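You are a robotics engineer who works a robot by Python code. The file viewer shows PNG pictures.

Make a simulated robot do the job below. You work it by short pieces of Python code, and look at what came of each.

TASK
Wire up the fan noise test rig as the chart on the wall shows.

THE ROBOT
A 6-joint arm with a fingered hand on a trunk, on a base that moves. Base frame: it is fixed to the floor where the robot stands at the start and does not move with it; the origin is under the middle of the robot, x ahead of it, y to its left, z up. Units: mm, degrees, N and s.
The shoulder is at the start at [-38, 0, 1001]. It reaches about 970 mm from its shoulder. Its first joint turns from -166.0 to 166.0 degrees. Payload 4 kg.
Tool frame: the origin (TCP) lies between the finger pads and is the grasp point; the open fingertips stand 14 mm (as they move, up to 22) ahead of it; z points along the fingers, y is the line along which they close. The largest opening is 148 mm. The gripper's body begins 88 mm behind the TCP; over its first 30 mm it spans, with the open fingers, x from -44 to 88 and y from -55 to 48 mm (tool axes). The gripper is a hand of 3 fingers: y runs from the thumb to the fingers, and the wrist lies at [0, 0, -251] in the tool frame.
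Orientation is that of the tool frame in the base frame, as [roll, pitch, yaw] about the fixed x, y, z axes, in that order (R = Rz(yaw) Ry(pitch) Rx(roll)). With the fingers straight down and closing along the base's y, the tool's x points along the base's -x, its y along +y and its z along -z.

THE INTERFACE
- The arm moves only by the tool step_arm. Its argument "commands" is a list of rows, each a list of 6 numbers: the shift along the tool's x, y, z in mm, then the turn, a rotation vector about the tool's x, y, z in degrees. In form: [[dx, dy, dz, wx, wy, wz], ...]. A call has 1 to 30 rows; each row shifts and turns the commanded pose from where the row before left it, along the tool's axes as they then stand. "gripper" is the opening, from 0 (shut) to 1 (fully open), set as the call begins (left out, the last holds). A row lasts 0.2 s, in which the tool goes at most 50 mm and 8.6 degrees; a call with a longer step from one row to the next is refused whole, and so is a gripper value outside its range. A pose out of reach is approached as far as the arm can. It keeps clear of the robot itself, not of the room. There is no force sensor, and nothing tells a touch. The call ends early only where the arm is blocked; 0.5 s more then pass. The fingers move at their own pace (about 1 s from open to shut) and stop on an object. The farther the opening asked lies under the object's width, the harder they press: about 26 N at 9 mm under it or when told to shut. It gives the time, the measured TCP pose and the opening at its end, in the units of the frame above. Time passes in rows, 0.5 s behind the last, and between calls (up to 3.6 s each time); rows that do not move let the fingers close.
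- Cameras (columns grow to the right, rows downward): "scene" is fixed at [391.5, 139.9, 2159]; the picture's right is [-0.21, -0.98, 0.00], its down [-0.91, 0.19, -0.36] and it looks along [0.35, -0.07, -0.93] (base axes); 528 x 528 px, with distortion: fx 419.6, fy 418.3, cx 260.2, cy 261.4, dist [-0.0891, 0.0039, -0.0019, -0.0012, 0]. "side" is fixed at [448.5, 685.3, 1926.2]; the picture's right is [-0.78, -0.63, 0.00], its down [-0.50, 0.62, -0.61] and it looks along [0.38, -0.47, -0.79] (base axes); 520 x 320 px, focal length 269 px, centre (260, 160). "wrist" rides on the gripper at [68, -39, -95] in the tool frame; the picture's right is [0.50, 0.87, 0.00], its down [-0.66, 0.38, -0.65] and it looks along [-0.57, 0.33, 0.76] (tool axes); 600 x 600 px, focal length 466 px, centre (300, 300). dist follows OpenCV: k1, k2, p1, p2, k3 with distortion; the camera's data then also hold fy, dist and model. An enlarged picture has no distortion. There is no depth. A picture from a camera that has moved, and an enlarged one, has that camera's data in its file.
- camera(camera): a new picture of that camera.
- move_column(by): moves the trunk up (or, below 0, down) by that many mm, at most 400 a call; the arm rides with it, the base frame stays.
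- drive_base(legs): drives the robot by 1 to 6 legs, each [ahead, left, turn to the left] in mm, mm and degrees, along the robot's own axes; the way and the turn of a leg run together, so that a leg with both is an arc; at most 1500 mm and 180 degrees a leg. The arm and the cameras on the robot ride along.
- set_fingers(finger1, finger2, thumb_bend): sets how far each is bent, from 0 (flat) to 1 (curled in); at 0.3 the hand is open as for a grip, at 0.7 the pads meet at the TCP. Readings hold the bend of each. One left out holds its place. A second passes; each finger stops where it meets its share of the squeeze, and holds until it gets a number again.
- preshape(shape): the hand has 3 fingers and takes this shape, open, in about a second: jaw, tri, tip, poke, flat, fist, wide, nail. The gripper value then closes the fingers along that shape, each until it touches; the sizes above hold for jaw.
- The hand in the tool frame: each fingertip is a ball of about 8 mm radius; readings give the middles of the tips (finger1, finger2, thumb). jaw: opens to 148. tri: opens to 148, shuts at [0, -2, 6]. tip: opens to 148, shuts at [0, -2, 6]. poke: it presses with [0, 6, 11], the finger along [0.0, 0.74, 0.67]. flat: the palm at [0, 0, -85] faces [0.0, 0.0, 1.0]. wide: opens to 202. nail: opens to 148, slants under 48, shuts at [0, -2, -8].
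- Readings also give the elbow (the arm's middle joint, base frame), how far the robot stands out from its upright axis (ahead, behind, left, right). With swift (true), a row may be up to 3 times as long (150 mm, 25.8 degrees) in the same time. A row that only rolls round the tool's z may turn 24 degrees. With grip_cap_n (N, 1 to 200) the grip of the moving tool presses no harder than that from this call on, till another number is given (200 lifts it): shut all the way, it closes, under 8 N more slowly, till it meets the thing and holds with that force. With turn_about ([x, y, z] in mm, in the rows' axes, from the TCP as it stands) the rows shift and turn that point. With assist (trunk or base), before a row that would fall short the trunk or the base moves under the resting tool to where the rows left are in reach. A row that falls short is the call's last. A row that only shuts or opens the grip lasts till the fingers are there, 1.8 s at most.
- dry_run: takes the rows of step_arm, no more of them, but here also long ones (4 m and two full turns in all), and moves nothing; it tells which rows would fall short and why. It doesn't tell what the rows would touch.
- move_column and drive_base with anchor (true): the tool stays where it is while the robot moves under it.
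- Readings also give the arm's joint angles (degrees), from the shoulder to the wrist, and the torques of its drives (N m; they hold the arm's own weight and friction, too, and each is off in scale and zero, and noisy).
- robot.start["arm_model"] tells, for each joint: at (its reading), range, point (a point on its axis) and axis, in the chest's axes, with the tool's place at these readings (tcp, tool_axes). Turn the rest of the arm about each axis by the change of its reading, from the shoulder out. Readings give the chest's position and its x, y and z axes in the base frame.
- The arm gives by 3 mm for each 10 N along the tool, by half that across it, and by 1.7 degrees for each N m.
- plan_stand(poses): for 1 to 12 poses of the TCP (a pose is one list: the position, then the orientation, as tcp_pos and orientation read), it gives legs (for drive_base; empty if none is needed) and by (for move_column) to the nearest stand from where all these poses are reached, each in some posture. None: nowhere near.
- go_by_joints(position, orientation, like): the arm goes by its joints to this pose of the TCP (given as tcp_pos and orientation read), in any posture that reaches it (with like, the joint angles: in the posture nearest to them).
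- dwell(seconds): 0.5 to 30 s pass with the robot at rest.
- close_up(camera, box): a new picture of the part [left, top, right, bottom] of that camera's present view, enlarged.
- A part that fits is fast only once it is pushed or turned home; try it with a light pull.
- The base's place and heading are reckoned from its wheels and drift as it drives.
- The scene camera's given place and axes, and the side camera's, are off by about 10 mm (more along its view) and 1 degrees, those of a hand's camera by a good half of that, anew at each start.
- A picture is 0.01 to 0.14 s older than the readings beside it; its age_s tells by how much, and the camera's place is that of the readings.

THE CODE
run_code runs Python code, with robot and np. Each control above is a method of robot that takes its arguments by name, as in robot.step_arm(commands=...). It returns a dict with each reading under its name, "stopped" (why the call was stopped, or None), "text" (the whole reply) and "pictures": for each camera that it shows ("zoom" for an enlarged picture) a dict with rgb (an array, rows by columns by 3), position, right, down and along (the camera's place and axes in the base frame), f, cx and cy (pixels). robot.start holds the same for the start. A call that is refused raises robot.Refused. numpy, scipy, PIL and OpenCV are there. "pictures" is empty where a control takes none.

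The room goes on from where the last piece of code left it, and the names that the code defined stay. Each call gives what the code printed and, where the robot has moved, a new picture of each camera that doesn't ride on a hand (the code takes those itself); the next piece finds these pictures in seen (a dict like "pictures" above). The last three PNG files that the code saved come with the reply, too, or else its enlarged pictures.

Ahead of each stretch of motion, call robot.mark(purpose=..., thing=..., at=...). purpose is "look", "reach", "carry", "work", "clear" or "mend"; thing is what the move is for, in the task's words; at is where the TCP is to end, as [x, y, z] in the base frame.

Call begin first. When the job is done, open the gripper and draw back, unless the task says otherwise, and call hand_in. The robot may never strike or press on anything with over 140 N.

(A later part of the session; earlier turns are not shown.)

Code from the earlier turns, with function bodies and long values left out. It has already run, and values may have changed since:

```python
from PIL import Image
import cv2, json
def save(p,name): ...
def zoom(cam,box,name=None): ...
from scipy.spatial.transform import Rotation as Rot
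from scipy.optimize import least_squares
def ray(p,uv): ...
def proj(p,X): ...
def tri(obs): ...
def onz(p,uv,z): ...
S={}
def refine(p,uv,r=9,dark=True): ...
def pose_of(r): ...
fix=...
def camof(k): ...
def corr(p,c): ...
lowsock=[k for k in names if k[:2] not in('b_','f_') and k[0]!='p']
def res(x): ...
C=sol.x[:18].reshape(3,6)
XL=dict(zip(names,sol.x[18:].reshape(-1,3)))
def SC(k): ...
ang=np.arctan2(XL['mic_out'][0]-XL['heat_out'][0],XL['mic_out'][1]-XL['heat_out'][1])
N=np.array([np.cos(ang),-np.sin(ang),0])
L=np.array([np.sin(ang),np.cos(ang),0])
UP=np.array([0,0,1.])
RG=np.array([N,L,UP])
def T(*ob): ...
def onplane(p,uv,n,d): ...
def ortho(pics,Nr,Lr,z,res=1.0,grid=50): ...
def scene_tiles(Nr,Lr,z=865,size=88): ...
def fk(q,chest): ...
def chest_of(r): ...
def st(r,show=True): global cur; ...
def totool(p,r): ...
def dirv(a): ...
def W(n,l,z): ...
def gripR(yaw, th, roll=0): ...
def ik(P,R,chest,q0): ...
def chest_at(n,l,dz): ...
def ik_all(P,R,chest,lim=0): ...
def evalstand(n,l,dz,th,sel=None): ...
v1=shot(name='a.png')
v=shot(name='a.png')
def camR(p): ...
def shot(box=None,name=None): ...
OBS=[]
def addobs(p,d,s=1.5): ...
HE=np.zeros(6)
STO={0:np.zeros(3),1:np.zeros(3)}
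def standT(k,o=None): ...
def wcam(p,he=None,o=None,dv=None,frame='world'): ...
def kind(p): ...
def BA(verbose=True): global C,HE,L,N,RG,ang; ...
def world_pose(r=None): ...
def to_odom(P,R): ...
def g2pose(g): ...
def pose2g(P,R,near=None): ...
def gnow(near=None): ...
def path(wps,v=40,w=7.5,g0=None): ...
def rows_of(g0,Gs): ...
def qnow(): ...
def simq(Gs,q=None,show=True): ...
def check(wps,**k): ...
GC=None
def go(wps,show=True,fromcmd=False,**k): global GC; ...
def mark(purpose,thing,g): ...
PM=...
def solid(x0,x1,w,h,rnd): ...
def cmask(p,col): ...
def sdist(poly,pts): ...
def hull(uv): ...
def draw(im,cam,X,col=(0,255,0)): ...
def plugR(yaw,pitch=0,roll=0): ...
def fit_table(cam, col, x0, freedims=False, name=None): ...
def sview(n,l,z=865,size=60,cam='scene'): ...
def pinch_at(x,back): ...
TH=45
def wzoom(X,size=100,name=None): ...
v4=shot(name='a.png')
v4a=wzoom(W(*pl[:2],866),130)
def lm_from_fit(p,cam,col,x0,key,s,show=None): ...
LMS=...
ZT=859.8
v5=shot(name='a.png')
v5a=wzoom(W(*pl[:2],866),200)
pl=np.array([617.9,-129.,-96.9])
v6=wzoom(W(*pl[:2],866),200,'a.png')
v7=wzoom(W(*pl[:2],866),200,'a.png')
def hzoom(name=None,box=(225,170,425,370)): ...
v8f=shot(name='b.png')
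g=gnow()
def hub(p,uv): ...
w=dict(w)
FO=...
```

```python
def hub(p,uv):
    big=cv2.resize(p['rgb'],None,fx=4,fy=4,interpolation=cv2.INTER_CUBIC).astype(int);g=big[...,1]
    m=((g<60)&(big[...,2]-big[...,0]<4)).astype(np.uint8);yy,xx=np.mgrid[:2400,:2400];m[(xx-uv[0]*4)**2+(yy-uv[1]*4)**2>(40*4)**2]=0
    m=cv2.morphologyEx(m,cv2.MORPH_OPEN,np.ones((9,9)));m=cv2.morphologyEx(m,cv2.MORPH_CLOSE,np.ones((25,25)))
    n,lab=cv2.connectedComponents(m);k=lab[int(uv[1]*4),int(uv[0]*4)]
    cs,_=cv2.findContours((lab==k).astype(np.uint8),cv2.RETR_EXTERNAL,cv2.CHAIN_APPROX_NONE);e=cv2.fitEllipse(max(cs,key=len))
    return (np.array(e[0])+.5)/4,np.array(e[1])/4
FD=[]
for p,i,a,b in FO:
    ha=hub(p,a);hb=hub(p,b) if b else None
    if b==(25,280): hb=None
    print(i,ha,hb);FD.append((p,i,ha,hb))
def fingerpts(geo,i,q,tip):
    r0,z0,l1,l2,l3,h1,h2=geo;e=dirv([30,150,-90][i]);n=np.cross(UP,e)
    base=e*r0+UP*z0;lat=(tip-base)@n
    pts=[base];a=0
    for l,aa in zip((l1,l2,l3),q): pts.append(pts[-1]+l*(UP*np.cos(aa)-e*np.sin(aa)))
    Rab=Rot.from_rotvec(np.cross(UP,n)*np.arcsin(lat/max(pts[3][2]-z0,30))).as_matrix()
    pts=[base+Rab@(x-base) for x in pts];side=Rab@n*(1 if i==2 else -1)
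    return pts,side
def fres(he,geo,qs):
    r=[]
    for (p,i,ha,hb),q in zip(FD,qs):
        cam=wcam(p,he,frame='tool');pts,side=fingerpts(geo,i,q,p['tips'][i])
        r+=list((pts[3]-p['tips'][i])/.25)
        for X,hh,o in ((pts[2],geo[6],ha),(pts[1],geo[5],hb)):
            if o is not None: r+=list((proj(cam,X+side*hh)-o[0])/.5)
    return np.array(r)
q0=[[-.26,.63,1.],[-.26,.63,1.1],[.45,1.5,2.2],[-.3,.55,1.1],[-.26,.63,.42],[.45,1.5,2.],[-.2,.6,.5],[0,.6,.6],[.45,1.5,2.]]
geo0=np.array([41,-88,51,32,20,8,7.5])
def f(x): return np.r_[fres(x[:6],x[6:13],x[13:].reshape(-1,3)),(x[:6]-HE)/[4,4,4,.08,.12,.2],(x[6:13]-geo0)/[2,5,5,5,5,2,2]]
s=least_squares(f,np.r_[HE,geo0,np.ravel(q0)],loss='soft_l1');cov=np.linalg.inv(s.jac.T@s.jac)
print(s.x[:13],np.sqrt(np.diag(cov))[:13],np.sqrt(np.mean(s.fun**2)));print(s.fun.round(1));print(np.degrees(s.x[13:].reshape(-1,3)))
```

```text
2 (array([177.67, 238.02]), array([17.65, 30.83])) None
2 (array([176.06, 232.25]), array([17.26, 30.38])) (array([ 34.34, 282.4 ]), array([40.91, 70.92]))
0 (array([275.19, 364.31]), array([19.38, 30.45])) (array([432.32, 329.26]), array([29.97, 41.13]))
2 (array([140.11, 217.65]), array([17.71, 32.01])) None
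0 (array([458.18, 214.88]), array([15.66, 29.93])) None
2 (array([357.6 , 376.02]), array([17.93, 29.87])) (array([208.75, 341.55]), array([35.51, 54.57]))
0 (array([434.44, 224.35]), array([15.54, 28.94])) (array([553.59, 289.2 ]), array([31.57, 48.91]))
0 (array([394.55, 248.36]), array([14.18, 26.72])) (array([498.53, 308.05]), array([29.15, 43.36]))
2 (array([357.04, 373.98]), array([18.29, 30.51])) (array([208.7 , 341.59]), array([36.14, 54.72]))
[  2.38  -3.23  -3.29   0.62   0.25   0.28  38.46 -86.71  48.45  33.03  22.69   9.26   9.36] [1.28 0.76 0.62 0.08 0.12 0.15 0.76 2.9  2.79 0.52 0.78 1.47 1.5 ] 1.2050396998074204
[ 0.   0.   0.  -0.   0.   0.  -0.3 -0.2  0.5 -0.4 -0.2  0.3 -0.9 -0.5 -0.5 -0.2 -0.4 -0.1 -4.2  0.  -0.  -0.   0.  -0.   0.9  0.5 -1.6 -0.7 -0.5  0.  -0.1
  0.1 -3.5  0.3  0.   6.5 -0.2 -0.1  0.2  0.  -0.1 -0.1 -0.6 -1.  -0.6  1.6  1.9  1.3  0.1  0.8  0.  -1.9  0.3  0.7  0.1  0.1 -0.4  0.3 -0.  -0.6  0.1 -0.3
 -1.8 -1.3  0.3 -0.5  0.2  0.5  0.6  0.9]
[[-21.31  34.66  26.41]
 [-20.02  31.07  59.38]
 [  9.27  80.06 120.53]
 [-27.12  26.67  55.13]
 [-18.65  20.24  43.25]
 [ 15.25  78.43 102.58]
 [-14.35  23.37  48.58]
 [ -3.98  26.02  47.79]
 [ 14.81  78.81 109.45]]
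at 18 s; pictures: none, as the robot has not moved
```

```python
HEF=s.x[:6].copy()
import inspect
# close views of the untouched second red plug and others
PM['red']['b']=(27,11.4,11.4)
for p in (v5,v8f):
    for k in ('r1b','y1a'):
        col=LMS[k][0];X=RG@XL[k]
        lm_from_fit(p,wcam(p),col,(X[0],X[1],LMS[k][1][2]),k,.5)
OBS[:]=[o for o in OBS if not(o[1]=='r1a' and o[0] is v4a)]
addobs(v5a,{'r1a':proj(wcam(v5a),W(617.5,-129.52,ZT+5.7))},3)
HEPRIOR=(HEF[:3].copy(),np.array([1.5,1.0,.9]))
_corrprior=lambda he: (he[:3]-HEPRIOR[0])/HEPRIOR[1]
def BA(verbose=True,nfev=20):
    global C,HE,ang,N,L,RG
    from scipy.sparse import lil_matrix
    nm=sorted({o[1] for o in OBS});ix={k:i for i,k in enumerate(nm)}
    sts=[k for k in STO if k>0];ts=sorted({o[0]['t'] for o in OBS if kind(o[0])==2})
    pics={id(o[0]):o[0] for o in OBS}
    x0=np.r_[C[0],C[1],HE,np.concatenate([STO[k] for k in sts]),np.zeros(6*len(ts)),np.concatenate([XL[k] for k in nm])]
    a=18+3*len(sts);b=a+6*len(ts)
    groups=[[k for k in lowsock if k in ix],[k for k in nm if k.startswith('b_')],[k for k in nm if k in('pA','pB','pC','pD','pG','pH','pI')],[k for k in nm if k.startswith('f_')],[k for k in nm if k in('r1a','r1b','r2a','r2b')]]
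    pid=list(pics);po=np.array([pid.index(id(o[0])) for o in OBS]);xo=np.array([ix[o[1]] for o in OBS]);UV=np.array([o[2] for o in OBS]);SG=np.array([o[3] for o in OBS])[:,None]
    FC=np.array([[pics[i]['f'],pics[i]['cx'],pics[i]['cy']] for i in pid])[po];cache={}
    def res(x):
        c=x[:12].reshape(2,6);he=x[12:18];X=x[b:].reshape(-1,3);key=x[:b].tobytes()
        if key not in cache:
            so=dict(zip(sts,x[18:a].reshape(-1,3)));so[0]=np.zeros(3);dv=dict(zip(ts,x[a:b].reshape(-1,6)));cc={};M=[]
            for i in pid:
                p=pics[i];kk=(kind(p),p.get('t'))
                if kk not in cc:
                    q=wcam(p,he,so[p['stand']],dv[p['t']]) if kind(p)==2 else corr(p,c[kind(p)]);cc[kk]=np.array([q['position'],q['right'],q['down'],q['along']])
                M.append(cc[kk])
            fx=np.concatenate([(proj(corr(S[aa],c[camof(aa)]),Xk)-uv)/5 for k,(Xk,ob) in fix.items() for aa,uv in ob if aa!='w0'])
            cache[key]=(np.array(M)[po],fx)
        M,fx=cache[key];d=np.einsum('nij,nj->ni',M[:,1:],X[xo]-M[:,0])
        r=[((FC[:,1:]+FC[:,:1]*d[:,:2]/d[:,2:]-UV)/SG).ravel(),fx,_corrprior(he)]
        r+=[c[0]/[10,10,15,1,1,1],c[1]/[10,10,15,1,1,1],he/[4,4,4,.6,.6,.6],(x[18:a].reshape(-1,3)/[15,15,1.5]).ravel(),(x[a:b].reshape(-1,6)/[.25,.25,.25,.05,.05,.05]).ravel()]
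        for g in groups:
            z=X[[ix[k] for k in g],2];r.append((z-z.mean())/0.2)
        Y0=X[[ix[k] for k in groups[0]]];yy=Y0[:,1]-Y0[:,1].mean();sl=yy@Y0[:,0]/(yy@yy)
        for g in (groups[0],groups[3]):
            Y=X[[ix[k] for k in g]];e=Y[:,0]-sl*Y[:,1];r.append((e-e.mean())/0.2)
        return np.concatenate(r)
    s=least_squares(res,x0,loss='soft_l1',max_nfev=nfev)
    x=s.x;C=np.vstack([x[:12].reshape(2,6),np.zeros(6)]);HE=x[12:18]
    for k,v_ in zip(sts,x[18:a].reshape(-1,3)): STO[k]=v_
    for k,v_ in zip(nm,x[b:].reshape(-1,3)): XL[k]=v_
    ang=np.arctan2(XL['mic_out'][0]-XL['heat_out'][0],XL['mic_out'][1]-XL['heat_out'][1])
    N=np.array([np.cos(ang),-np.sin(ang),0]); L=np.array([np.sin(ang),np.cos(ang),0]);RG=np.array([N,L,UP])
    cov=np.linalg.pinv(s.jac.T@s.jac)
    if verbose:
        print('rms',np.sqrt(np.mean(s.fun**2)),'ang',np.degrees(ang));print('HE',HE,'+-',np.sqrt(np.diag(cov))[12:18]);print('stands',STO)
        e=s.fun[:2*len(OBS)].reshape(-1,2)
        print('big',[(o[1],o[0].get('t'),ee.round(1).tolist()) for o,ee in zip(OBS,e) if np.abs(ee).max()>2.5])
        print('dv max',np.abs(x[a:b].reshape(-1,6)).max(0))
    return nm
nm=BA()
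for k in ['r1a','r1b','r2a','y1a','pA','b_log','sup_l','met_pow']: print(k,RG@XL[k])
ZT=XL['r1b'][2]-5.7;print('ZT',ZT)
ims=[]
for p in (v5a,v6,v7):
    x,im=fit_table(wcam(p),'red',(*(RG@XL['r1a'])[:2],-96.9),True);Rz,t=standT(1)
    tp=(RG@(Rz@(p['tips']@p['R'].T+p['P']).T+t[:,None])).T;print(x,'tips',tp[:2].ravel())
    for tt in p['tips'][:2]:
        ct=wcam(p,frame='tool');uv=proj(ct,tt);cv2.circle(im,tuple(uv.astype(int).tolist()),int(8*ct['f']/((tt-ct['position'])@ct['along'])),(255,255,0),1)
    ims.append(im)
Image.fromarray(np.hstack(ims)).save('a.png')
```

```text
r1b [ 571.57 -124.41  -95.99]
y1a [ 609.63 -268.44 -160.42]
r1b [ 572.85 -124.37  -97.18]
y1a [ 609.89 -267.93 -159.2 ]
rms 0.5446962024880648 ang 2.9570201835394423
HE [ 1.6  -3.25 -2.45  0.59  0.31  0.57] +- [1.25 0.85 0.8  0.07 0.11 0.16]
stands {0: array([0., 0., 0.]), 1: array([-5.09,  2.46, -0.03])}
big []
dv max [0.85 0.3  0.5  0.01 0.04 0.03]
r1a [ 619.26 -129.49  866.34]
r1b [ 573.53 -124.44  866.29]
r2a [ 722.13 -399.02  866.34]
y1a [ 611.46 -268.19  865.71]
pA [740.27 218.36 869.24]
b_log [970.91  30.76 862.75]
sup_l [982.52 189.63 899.57]
met_pow [982.51 274.11 899.54]
ZT 860.5850181820505
[ 618.37 -129.24  -96.57   27.48   11.81] tips [ 601.44 -117.65  872.94  637.37 -122.11  872.14]
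[ 619.99 -128.51  -96.42   27.43   11.8 ] tips [ 605.34 -117.94  869.65  640.14 -121.62  869.31]
[ 617.49 -131.56  -95.97   27.6    11.76] tips [ 607.33 -122.61  869.01  630.53 -124.88  869.82]
at 18 s; pictures: a.png
```

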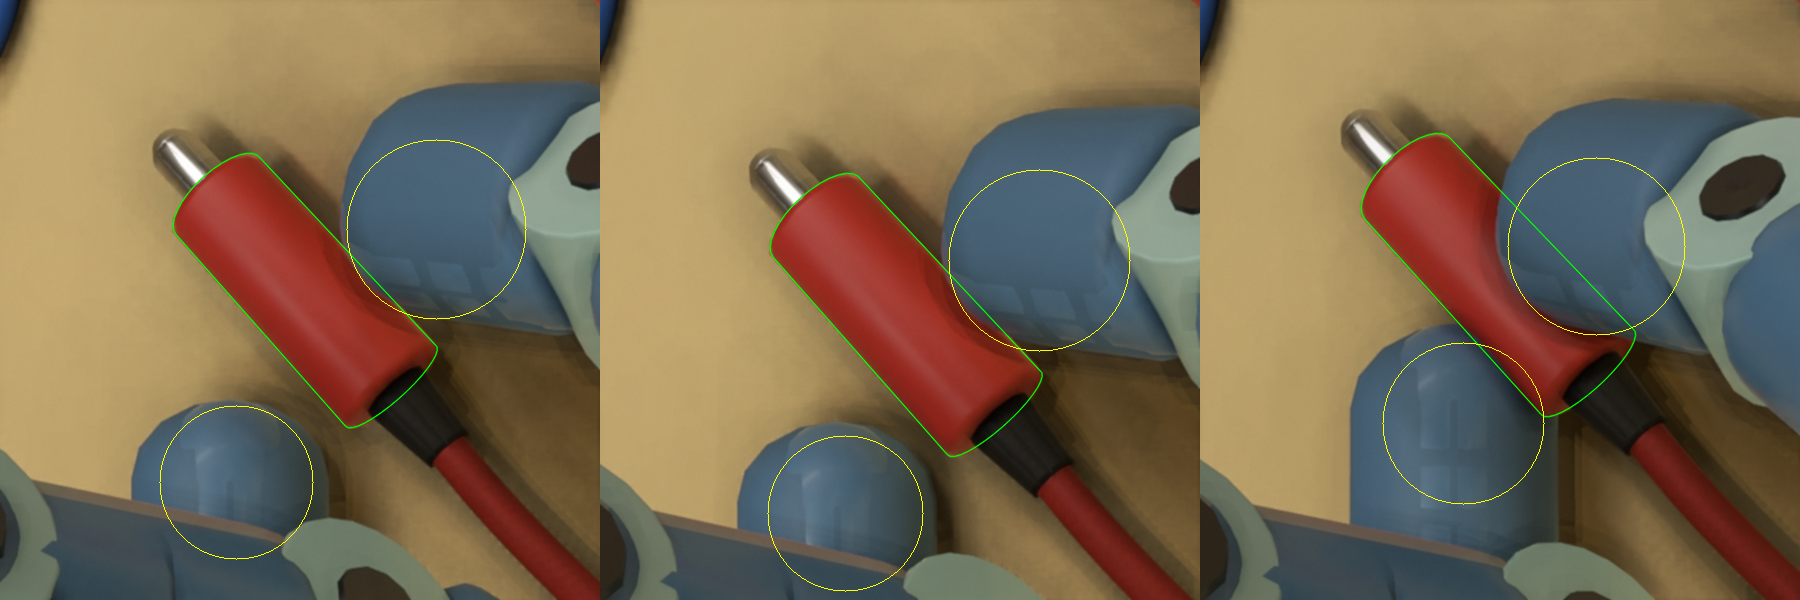

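```python
PM['red']['b']=(27.6,11.8,11.8);ZT=860.2
mark('mend','red cable plug',(618,-122,868,-96,TH))
r=st(robot.set_fingers(finger1=0.63,finger2=0.63))
g=gnow()
p=wzoom(W(618,-131,866),160);x,im=fit_table(wcam(p),'red',(617.5,-131.5,-96),False,'a.png');print(x)
sv=sview(618,-131,866,40);xs,im=fit_table(sv,'red',x,False,'b.png');print(xs)
```

```text
t 19.7 stop None tcp [627.7, -148.7, 926.8] [-134.9, -0.1, 170.2] w 37.0 bend [0.63, 0.63, 1.0] 
  tips [[17.6, 9.8, 6.1], [-17.8, 10.4, 5.5], [-0.8, 27.6, -40.7]] 
  q [-26.0, 5.3, 0.0, 105.9, -41.8, 87.9, -43.1]
[ 623.23 -130.09  -60.26]
[ 630.24 -130.47  -94.33]
at 20 s; pictures: scene, side, a.png, b.png
```

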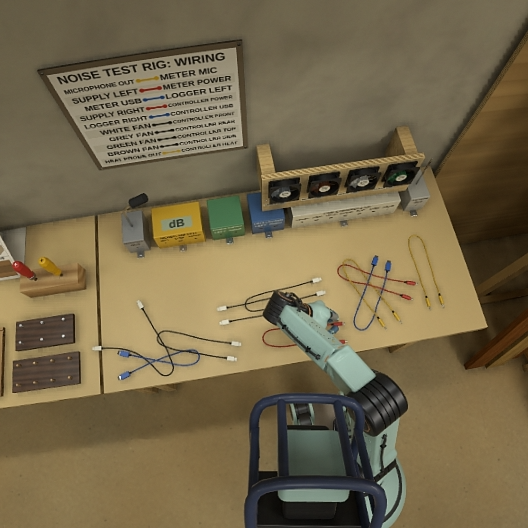

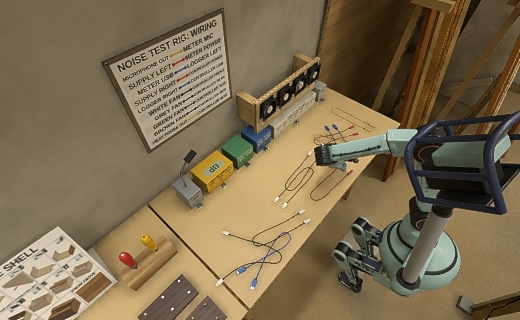

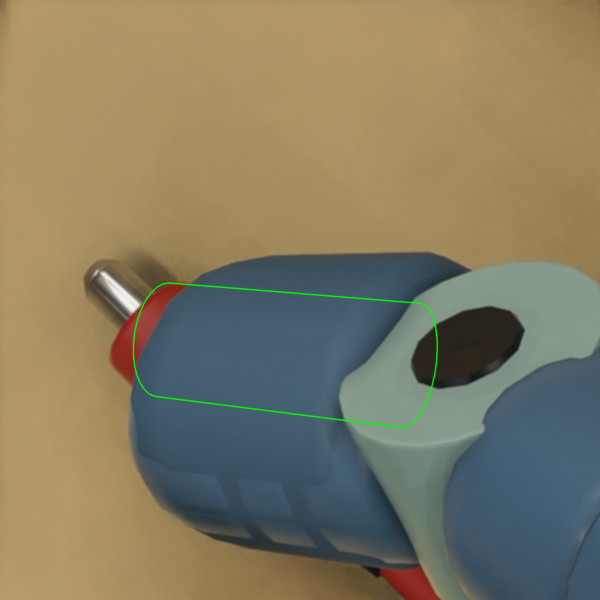

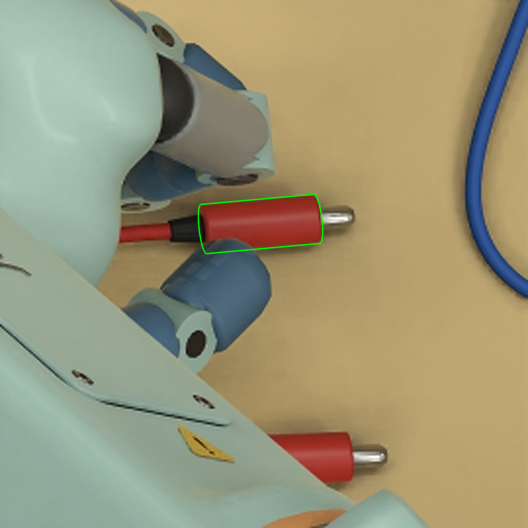

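```python
PIN=np.array([0,7.5,6.])
CMD=None
def go(wps,show=True,settle=0,**k):
    global GC
    kw={a:k.pop(a) for a in ('grip_cap_n','gripper') if a in k}
    if k.pop('cmd',False): k['g0']=GC.copy();k['g0'][3]+=360*np.round((wps[0][3]-GC[3])/360)
    g0,Gs=path(wps,**k);rows=rows_of(g0,Gs)+[[0]*6]*settle
    for i in range(0,len(rows),30):
        r=st(robot.step_arm(commands=rows[i:i+30],**kw),False)
        if r['stopped']: print('STOPPED',r['stopped']);break
    GC=Gs[-1].copy();g=gnow(GC[3])
    if show: print('t',r['time'],'g',g,'err',g-GC,'q',qnow(),'tips',r['fingertips'][:2])
    return g
pl=xs.copy();pp=pinch_at(pl,7.0)
go([(*pinch_at(pl,9),895,pl[2],TH),(*pp,ZT+16,pl[2],TH)],v=25,settle=1,grip_cap_n=7)
p=wzoom(W(*pl[:2],866),200);x,im=fit_table(wcam(p),'red',pl,False,'a.png');print(x)
```

```text
t 20.8 g [ 630.53 -122.32  877.35  -94.47   45.      0.3 ] err [-0.24  1.17  1.15 -0.14  0.    0.3 ] q [-24.7   7.1 111.  -44.3  80.7 -40.6] tips [[17.6, 9.8, 6.1], [-17.8, 10.4, 5.5]]
[ 630.46 -129.95  -94.91]
at 21 s; pictures: scene, side, a.png
```

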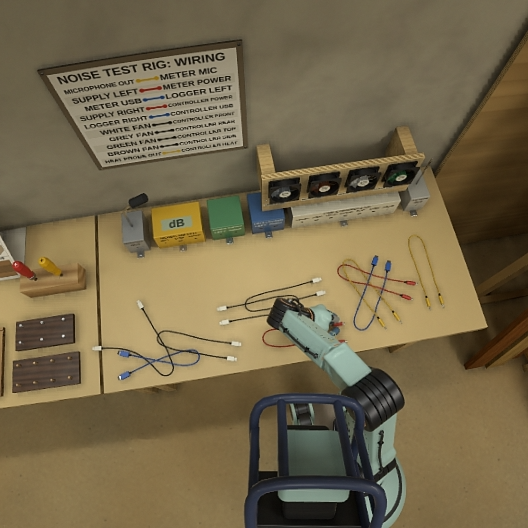

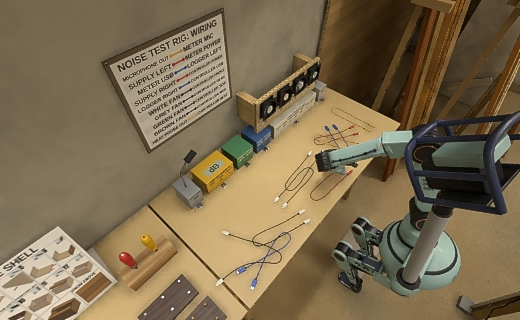

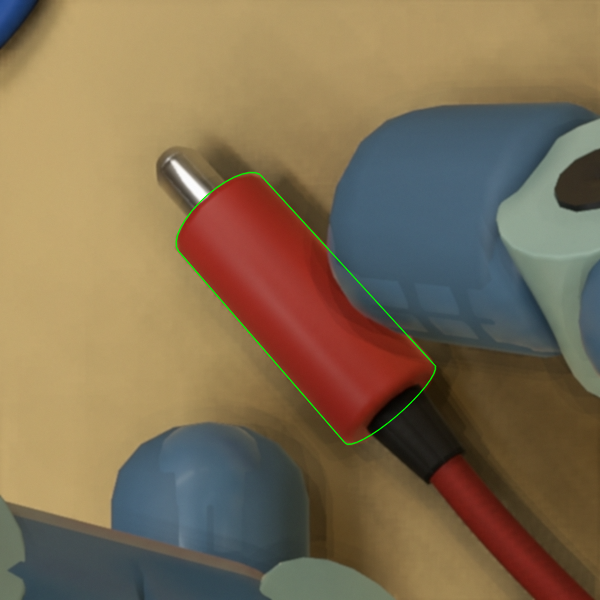

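```python
pl=x.copy();pp=pinch_at(pl,8)
go([(*pp,ZT+7.5,pl[2],TH)],v=6,settle=1)
r=st(robot.set_fingers(finger1=0.665,finger2=0.665));print(gnow(),cur['joint torques'])
v9=hzoom('a.png')
```

```text
t 21.9 g [ 631.27 -122.66  869.26  -94.67   44.9    -0.2 ] err [ 0.12 -0.68  1.56  0.24 -0.1  -0.2 ] q [-24.6   8.  111.  -44.3  80.1 -40.3] tips [[17.5, 9.5, 4.2], [-18.4, 8.5, 4.9]]
t 23.2 stop None tcp [628.7, -158.3, 876.6] [-135.0, -0.2, 172.7] w 36.4 bend [0.67, 0.67, 1.0] 
  tips [[12.7, 5.3, 5.5], [-12.9, 6.0, 5.8], [-0.5, 27.2, -39.2]] 
  q [-24.5, 8.1, 0.0, 111.1, -44.2, 79.9, -40.2]
[ 630.86 -122.59  867.05  -94.37   45.     -0.2 ] [1.34, -13.88, 0.37, -4.88, -0.44, 0.37, 0.06]
at 23 s; pictures: scene, side, a.png
```

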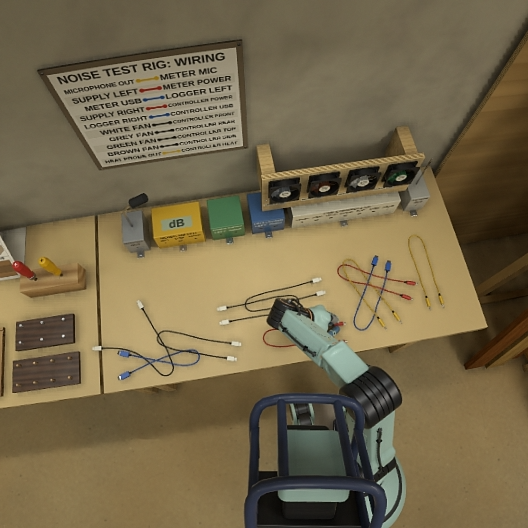

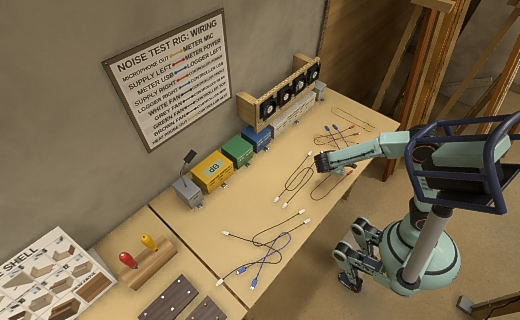

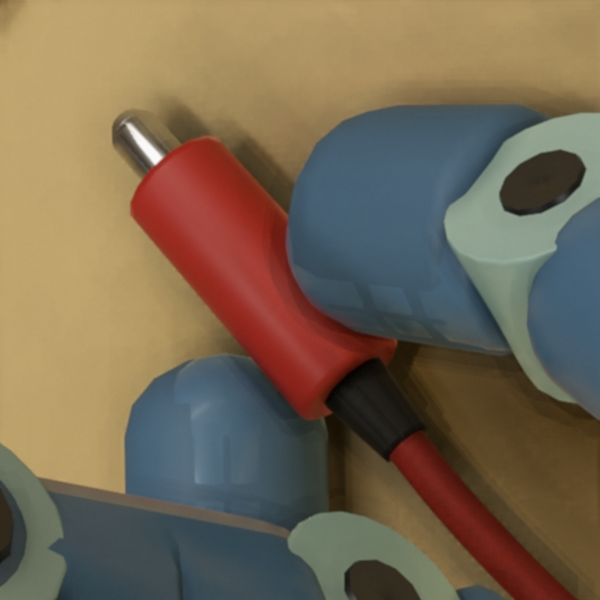

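```python
mark('carry','red cable plug',(950,274,903,0,TH))
g=gnow()
go([(g[0],g[1],g[2]+25,g[3],TH)],v=8)
v10=hzoom('a.png');g=gnow();save(sview(g[0],g[1]-10,g[2],40),'b.png')
```

```text
t 24.8 g [ 631.94 -122.24  892.15  -94.37   45.     -0.2 ] err [ 1.08  0.36  0.1   0.    0.   -0.2 ] q [-24.8   6.1 109.6 -43.8  82.7 -42.6] tips [[13.0, 7.1, 6.1], [-13.2, 8.2, 6.5]]
at 25 s; pictures: scene, side, a.png, b.png
```

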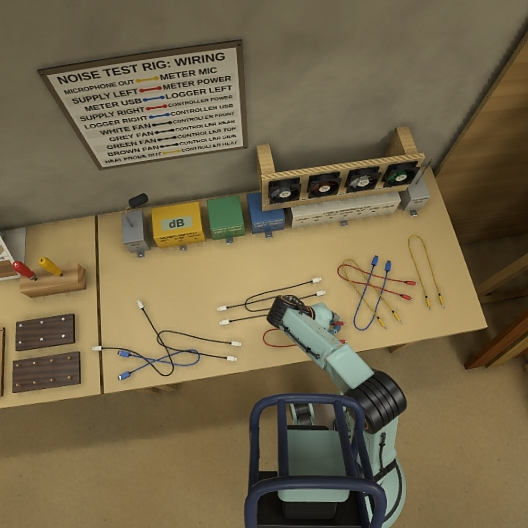

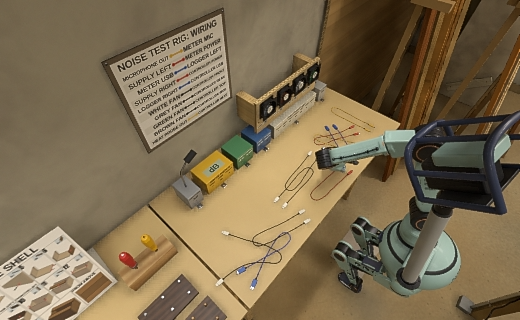

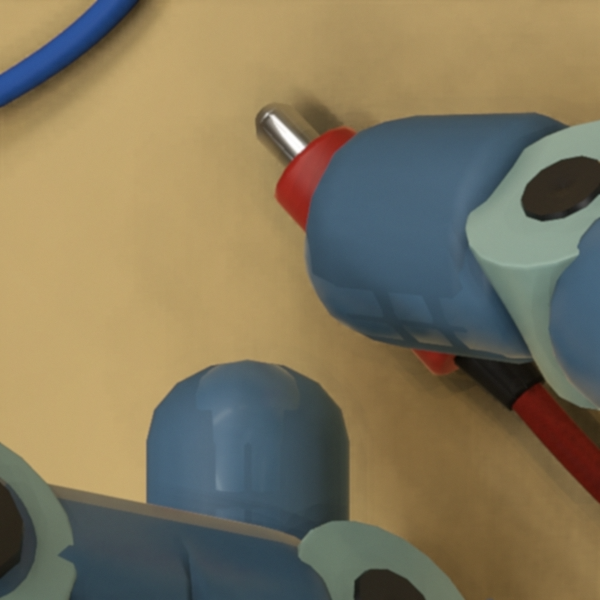

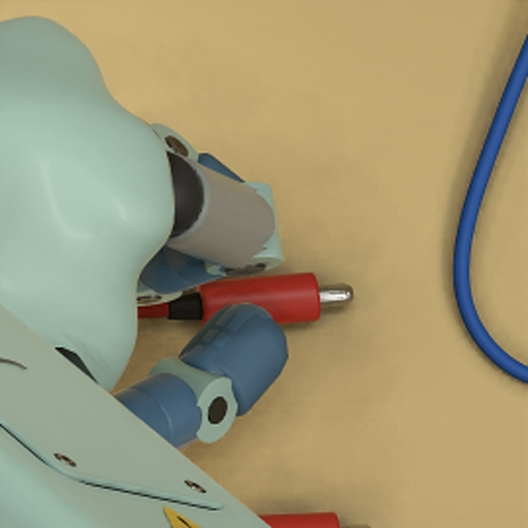

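```python
mark('mend','red cable plug',(631,-122,868,-95,TH))
r=st(robot.set_fingers(finger1=0.635,finger2=0.635))
xs,im=fit_table(sview(631,-130,866,40),'red',pl,False,'b.png');print(xs,pl)
pl=np.array([xs[0]+.2,xs[1]+.4,xs[2]-.5]);pp=pinch_at(pl,8)
go([(*pp,ZT+14,pl[2],TH),(*pp,ZT+6,pl[2],TH)],v=10,settle=1,grip_cap_n=10)
r=st(robot.set_fingers(finger1=0.69,finger2=0.69));print(gnow(),cur['joint torques'])
v11=hzoom('a.png')
```

```text
t 26.0 stop None tcp [629.8, -158.0, 901.6] [-135.0, -0.2, 172.7] w 35.7 bend [0.63, 0.63, 1.0] 
  tips [[18.4, 11.1, 6.1], [-18.0, 10.1, 6.4], [0.7, 27.7, -38.2]] 
  q [-24.8, 6.1, 0.0, 109.6, -43.8, 82.7, -42.6]
[ 630.31 -133.14  -94.55] [ 630.46 -129.95  -94.91]
t 27.3 g [ 631.3  -124.68  868.56  -95.47   44.9     0.5 ] err [ 0.09  0.09  2.36 -0.42 -0.1   0.5 ] q [-24.3   8.  111.1 -44.2  80.  -39.5] tips [[17.7, 8.8, 5.3], [-18.0, 8.1, 4.4]]
t 28.2 stop None tcp [627.6, -160.5, 879.2] [-135.1, 0.4, 171.6] w 35.2 bend [0.67, 0.66, 1.0] 
  tips [[12.8, 8.4, 5.6], [-13.1, 8.5, 4.6], [0.2, 28.1, -38.7]] 
  q [-24.2, 8.0, 0.0, 111.2, -44.3, 79.9, -39.5]
[ 629.99 -124.84  869.66  -95.47   44.9     0.4 ] [1.25, -11.9, 0.54, -4.04, 0.43, -0.25, 0.05]
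at 28 s; pictures: scene, side, b.png, a.png
```

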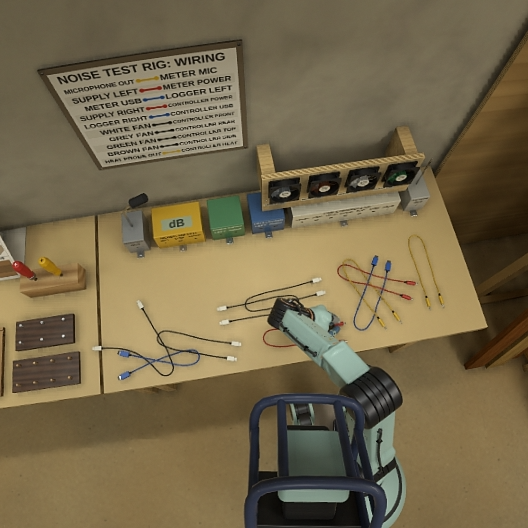

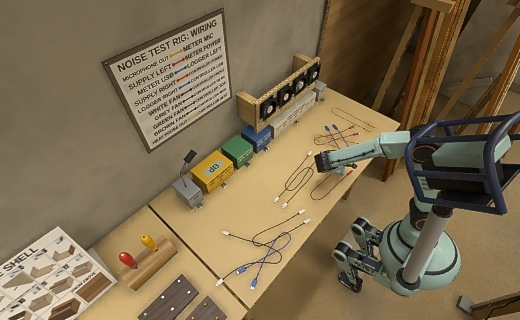

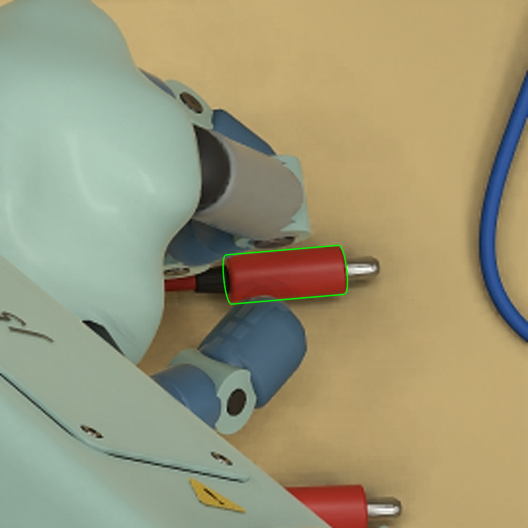

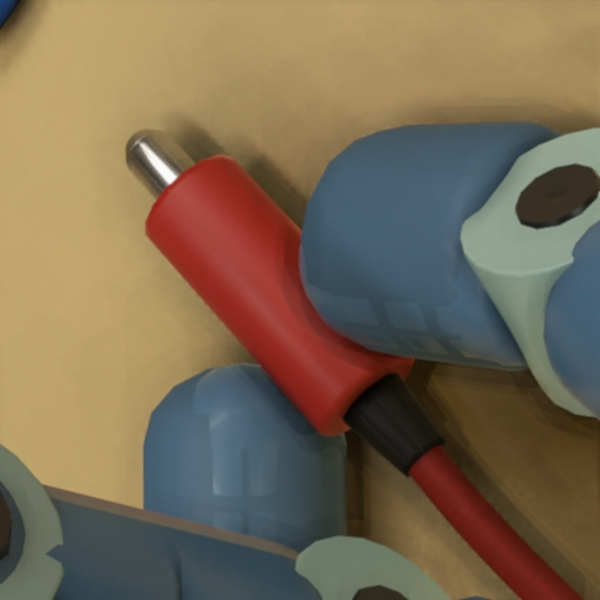

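```python
for i in range(3):
    r=st(robot.dwell(seconds=0.5),False);print(r['time'],gnow(),r['bend'],r['fingertips'][:2],r['joint torques'],r['chest position'])
v12=hzoom('a.png')
```

```text
29.0 [ 629.99 -124.84  869.76  -95.47   44.9     0.4 ] [0.67, 0.66, 1.0] [[12.8, 8.4, 5.6], [-13.1, 8.5, 4.6]] [0.78, -12.08, 0.22, -3.71, 0.37, -0.29, 0.07] [198.9, -126.2, 922.8]
29.6 [ 629.99 -124.84  869.76  -95.47   44.9     0.4 ] [0.67, 0.66, 1.0] [[12.8, 8.4, 5.6], [-13.1, 8.5, 4.6]] [1.02, -12.09, 0.24, -3.77, 0.38, -0.28, 0.05] [198.9, -126.2, 922.8]
30.2 [ 629.99 -124.84  869.76  -95.47   44.9     0.4 ] [0.67, 0.66, 1.0] [[12.8, 8.4, 5.6], [-13.1, 8.5, 4.6]] [1.24, -11.86, 0.35, -3.72, 0.3, -0.32, 0.09] [198.9, -126.2, 922.8]
at 30 s; pictures: scene, side, a.png
```

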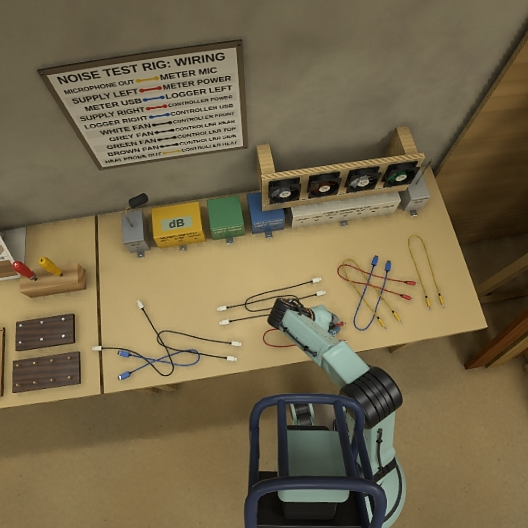

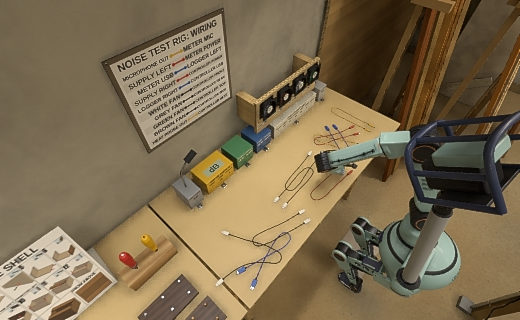

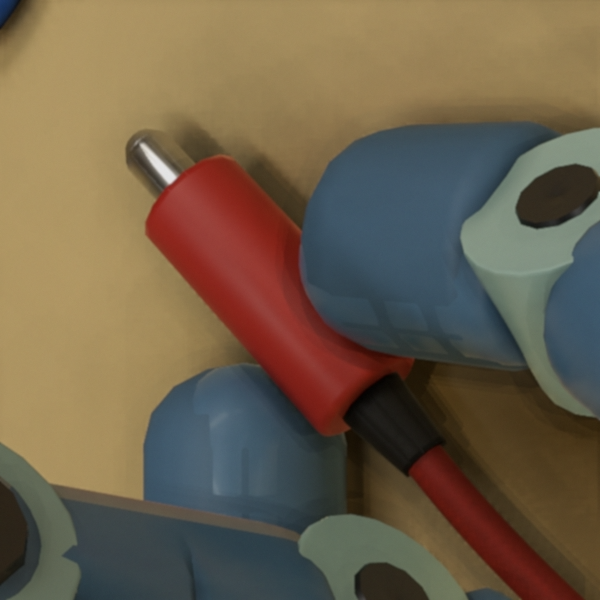

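```python
mark('carry','red cable plug',(950,274,903,0,TH))
go([(GC[0],GC[1],ZT+22,GC[3],TH)],v=4,cmd=True)
v13=hzoom('a.png');g=gnow();save(sview(g[0],g[1]-10,g[2],40),'b.png');print(cur['bend'])
```

```text
t 31.7 g [ 631.08 -124.49  880.86  -95.47   44.9     0.4 ] err [-0.14  0.28 -1.34 -0.42 -0.1   0.4 ] q [-24.3   6.8 110.4 -43.9  81.4 -40.9] tips [[11.5, 12.7, 7.2], [-12.5, 12.1, 6.8]]
[0.65, 0.65, 1.0]
at 32 s; pictures: scene, side, a.png, b.png
```

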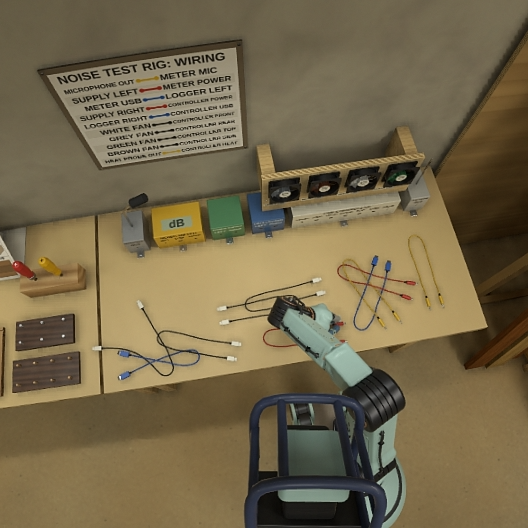

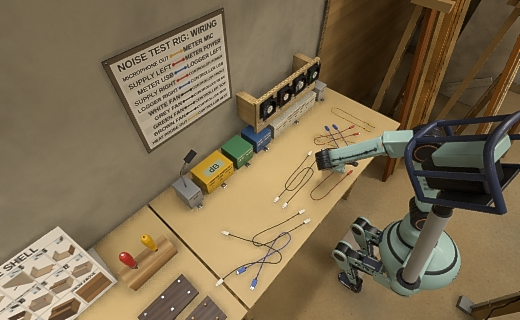

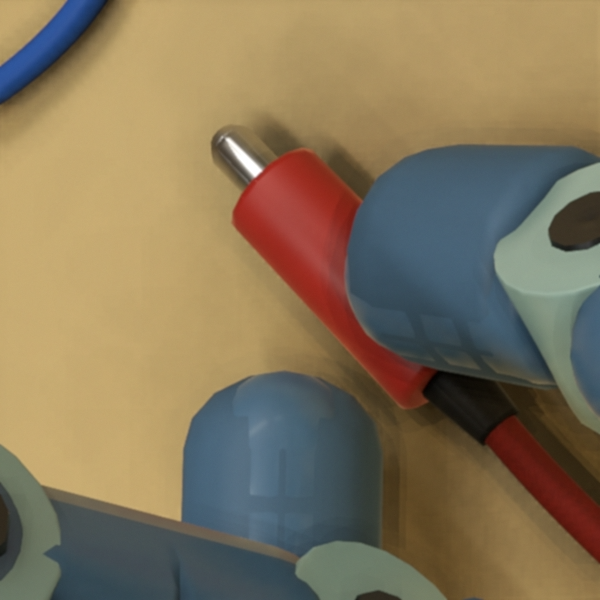

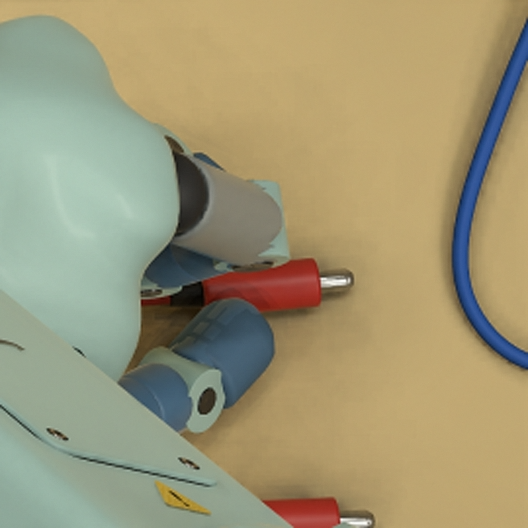

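```python
mark('mend','red cable plug',(631,-127,868,-95,TH))
r=st(robot.set_fingers(finger1=0.63,finger2=0.63))
gB2=GC.copy();Pc,Rc=g2pose(gB2)
tdir=dirv(90);rdir=dirv(180)
def pose2g(P,R,near=None):
    s=R[:,0];f=np.cross(s,UP);f/=np.linalg.norm(f)
    yaw=np.degrees(np.arctan2(f@L,f@N))
    if near is not None: yaw+=360*np.round((near-yaw)/360)
    roll=np.degrees(np.arcsin(s[2]));z=Rot.from_rotvec(-f*np.radians(roll)).apply(R[:,2])
    return np.r_[RG@(P+R@PIN),yaw,np.degrees(np.arctan2(z@f,-z[2])),roll]
gT=np.array([gB2[0],gB2[1]+12,925,gB2[3],TH,0]);PT_,RT_=g2pose(gT)
print(ik_all(*to_odom(PT_,RT_),chest_of(cur)))
rows=[];P,R=Pc,Rc
ss=[(.3,0),(.7,0),(1,.02)]+[(1,x) for x in np.linspace(.02,1,9)[1:]]
for a,b in ss:
    P2=Pc+(PT_-Pc)*a;R2=Rc@Rot.from_euler('z',180*b,degrees=True).as_matrix()
    rows.append(np.r_[R.T@(P2-P),Rot.from_matrix(R.T@R2).as_rotvec(degrees=True)].round(4).tolist());P,R=P2,R2
print(np.abs(R-RT_).max(),robot.dry_run(commands=rows)['text'])
```

```text
t 32.6 stop None tcp [628.7, -160.2, 890.3] [-135.1, 0.4, 171.6] w 35.7 bend [0.63, 0.63, 1.0] 
  tips [[18.7, 10.7, 6.0], [-17.8, 9.7, 5.6], [0.5, 28.2, -37.5]] 
  q [-24.3, 6.8, 0.0, 110.4, -43.9, 81.4, -40.9]
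[array([-27.64,   5.77, 106.07, -42.4 ,  87.44, 137.2 ]), array([-27.64,   5.75, 106.08, 137.59, -87.45, -42.81])]
2.498001805406602e-16 every row is in reach
fingertips at the last pose, as now bent (base frame): [[646.0, -153.0, 927.0], [611.0, -147.0, 926.0], [631.0, -132.0, 970.0]]
at 33 s; pictures: scene, side
```

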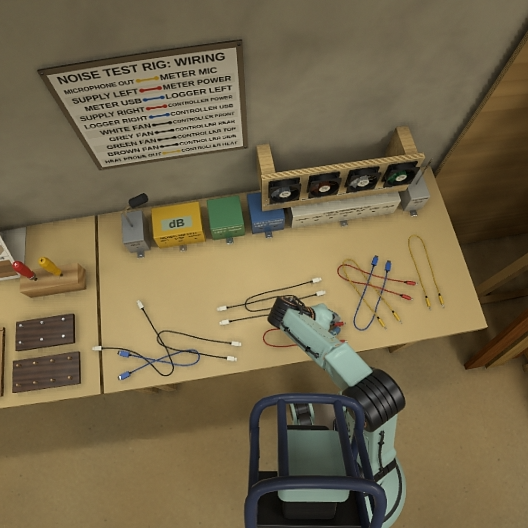

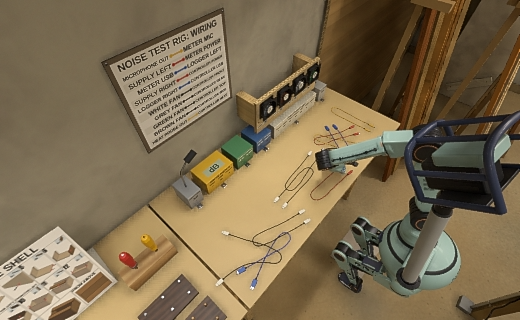

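```python
r=st(robot.step_arm(commands=rows,grip_cap_n=200));GC=gT.copy();print(gnow(),GC)
v14=shot(name='a.png')
xs,im=fit_table(sview(631,-133,866,40),'red',pl,False,'b.png');print(xs)
v14a=wzoom(W(*xs[:2],866),130);x,im=fit_table(wcam(v14a),'red',xs,False,'c.png');print(x)
```

```text
t 35.3 stop None tcp [630.2, -139.7, 922.6] [134.9, -0.1, -8.2] w 36.0 bend [0.63, 0.63, 1.0] 
  tips [[18.7, 10.7, 6.0], [-17.8, 9.7, 5.6], [0.4, 29.4, -38.4]] 
  q [-27.4, 5.9, 0.0, 106.0, -42.4, 87.4, 137.4]
[ 630.48 -114.51  923.68  -95.27   45.1     0.1 ] [ 631.22 -112.77  925.    -95.05   45.      0.  ]
[ 630.15 -133.47  -93.79]
[ 631.89 -129.11  -93.72]
at 35 s; pictures: scene, side, a.png, b.png, c.png
```

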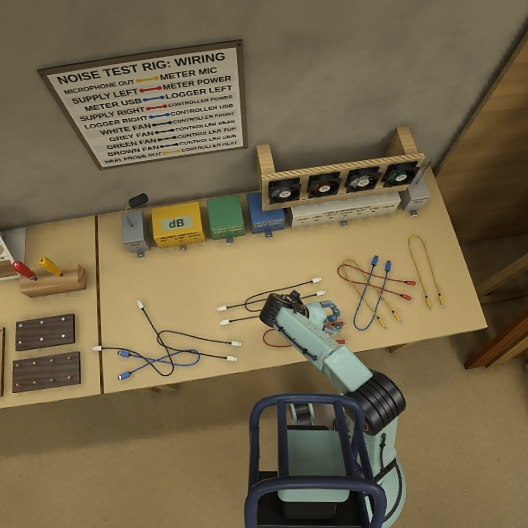

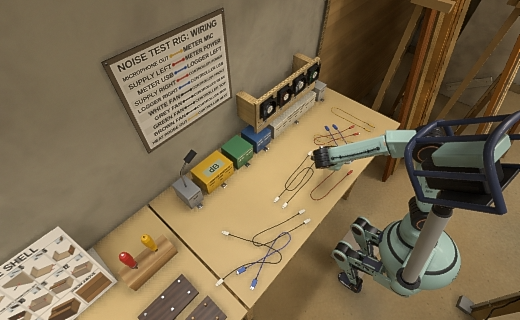

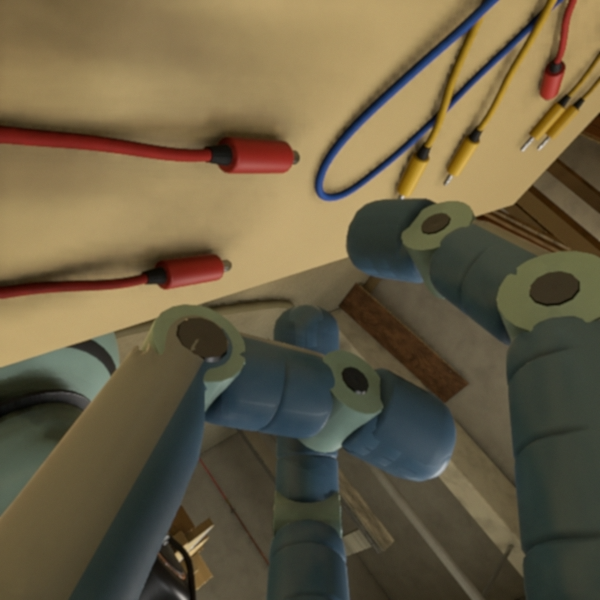

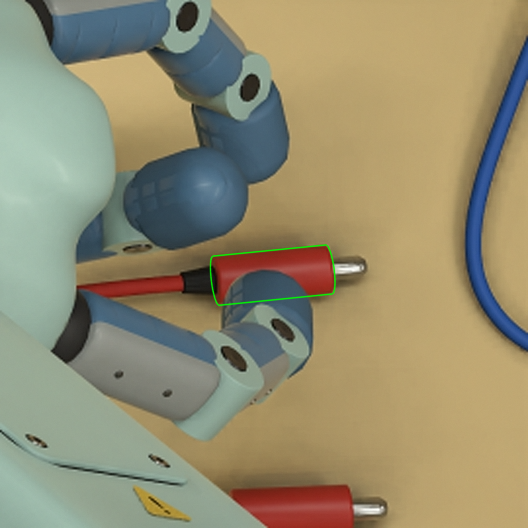

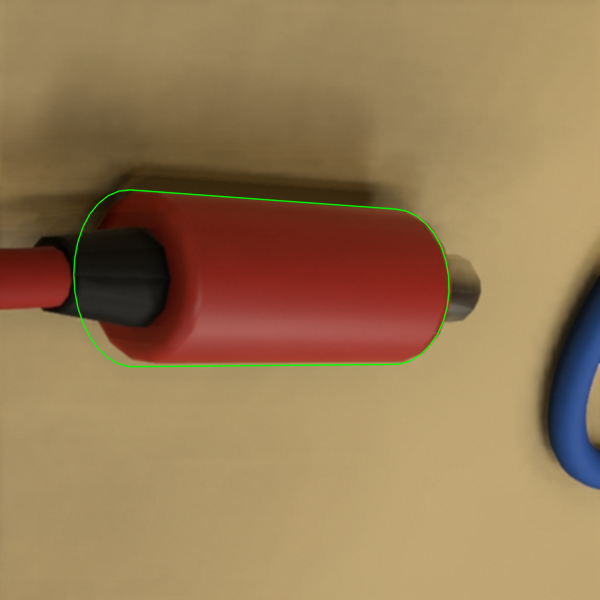

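```python
def solid(x0,x1,w,h,rnd,bv=1.0):
    out=[]
    for a_ in np.linspace(0,np.pi/2,4):
        dx=bv*(1-np.sin(a_));dr=bv*(1-np.cos(a_))
        if rnd: a=np.linspace(0,2*np.pi,32,endpoint=False);c=np.c_[np.cos(a)*(w/2-dr),np.sin(a)*(h/2-dr)]
        else:
            r_=bv-dr;c=np.vstack([np.array([sx*(w/2-bv+r_*np.cos(t)),sy*(h/2-bv+r_*np.sin(t))]) for sx in(1,-1) for sy in(1,-1) for t in(0,np.pi/4,np.pi/2)])
        out+=[np.c_[np.full(len(c),x0+dx),c],np.c_[np.full(len(c),x1-dx),c]]
    return np.vstack(out)
PM['red']['b']=(28,11.8,11.8);PM['yellow']['b']=(28,10,10)
ims=[]
for k in ('r1b','y1a','y1b','r2b'):
    col=LMS[k][0];X=RG@XL[k];q=wzoom(XL[k],110 if k=='r1b' else 100)
    ims.append(cv2.resize(lm_from_fit(q,wcam(q),col,(X[0]+1,X[1]+3,LMS[k][1][2]),k,2),(400,400)));print(X)
sv=sview(631,-133,866,40);svraw=corr(sv,np.zeros(6))
raw=zoom('scene',[315,307,355,347]);lm_from_fit(raw,corr(raw,C[0]),'red',xs,'r1c',1.5)
ims.append(cv2.resize(lm_from_fit(v14a,wcam(v14a),'red',x,'r1c',2),(400,400)));ims.append(ims[-1])
Image.fromarray(np.vstack([np.hstack(ims[:3]),np.hstack(ims[3:])])).save('a.png')
```

```text
r1b [ 576.56 -121.45  -96.93]
[ 573.53 -124.44  866.29]
y1a [ 614.59 -261.66 -158.52]
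[ 611.46 -268.19  865.71]
y1b [ 625.57 -313.33 -160.79]
[ 622.26 -321.13  865.83]
r2b [ 680.08 -361.55 -118.86]
[ 678.02 -370.25  866.32]
r1c [ 630.16 -133.52  -93.83]
r1c [ 631.83 -130.04  -94.67]
at 35 s; pictures: a.png
```

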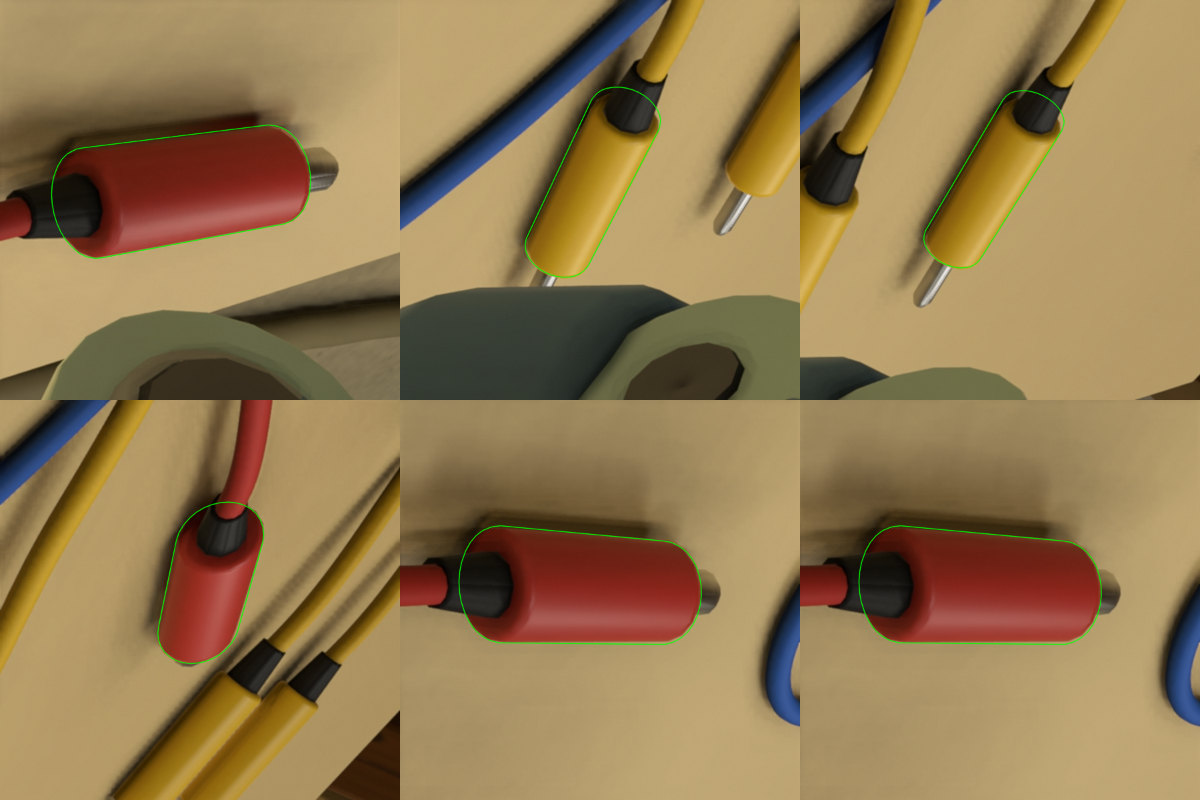

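```python
nm=BA()
for k in ['r1a','r1b','r1c','r2b','y1a','pA','b_log','sup_l','met_pow']: print(k,RG@XL[k])
ZT=XL['r1b'][2]-5.75
for p,k in ((v14a,'r1c'),(v5a,'r1a'),(v14,'r1b'),(v5,'r1b')):
    X=RG@XL[k];print(fit_table(wcam(p),'red',(X[0],X[1],-96),True)[0],X)
print(gnow())
```

```text
rms 0.5626189985388611 ang 3.1458977788113542
HE [ 1.48 -2.14 -2.51  0.52  0.22  0.66] +- [0.54 0.5  0.71 0.05 0.08 0.15]
stands {0: array([0., 0., 0.]), 1: array([-4.98,  2.17, -0.07])}
big []
dv max [0.95 0.34 0.64 0.03 0.04 0.03]
r1a [ 620.36 -127.05  865.66]
r1b [ 574.61 -122.13  865.65]
r1c [ 631.06 -130.58  866.09]
r2b [ 679.64 -367.64  865.62]
y1a [ 612.88 -265.89  864.73]
pA [741.37 222.04 868.85]
b_log [972.7   34.18 862.61]
sup_l [984.35 193.53 899.53]
met_pow [984.34 278.29 899.5 ]
[ 631.07 -128.61  -94.09   32.91   11.61] [ 631.06 -130.58  866.09]
[ 619.39 -126.89  -96.46   28.33   11.83] [ 620.36 -127.05  865.66]
[ 574.83 -119.37  -97.24   34.85   11.26] [ 574.61 -122.13  865.65]
[ 573.72 -122.09  -96.31   28.17   11.82] [ 574.61 -122.13  865.65]
[ 630.98 -113.01  923.68  -95.13   45.1     0.1 ]
at 35 s; pictures: none, as the robot has not moved
```

```python
ZT=859.6;PM['red']['b']=(28,11.9,11.9)
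GC=gnow(GC[3]);GC[4]=45.05;GC[5]=0.05
pl=np.array([630.9,-130.7,-94.0]);pp=pinch_at(pl,6.5)
def gauge(p=None):
    p=p or shot();return hub(p,(434,225))[0]
g_free=gauge(v14);print(g_free)
go([(*pinch_at(pl,8),890,pl[2],TH),(*pp,ZT+9.0,pl[2],TH)],v=20,cmd=True)
v15=shot(name='a.png');print(gauge(v15))
sv=sview(631,-130,866,40);xs,im=fit_table(sv,'red',pl,False,'b.png');print(xs)
```

```text
[435.62 223.97]
t 36.4 g [ 632.02 -123.89  868.61  -94.23   44.7    -0.  ] err [ 0.66  0.32  0.01 -0.23 -0.3  -0.  ] q [-25.3   9.3 111.2 -44.3  79.1 141.2] tips [[18.7, 10.7, 6.0], [-17.8, 9.7, 5.6]]
[427.8  233.24]
[ 631.44 -130.86  -94.4 ]
at 36 s; pictures: scene, side, a.png, b.png
```

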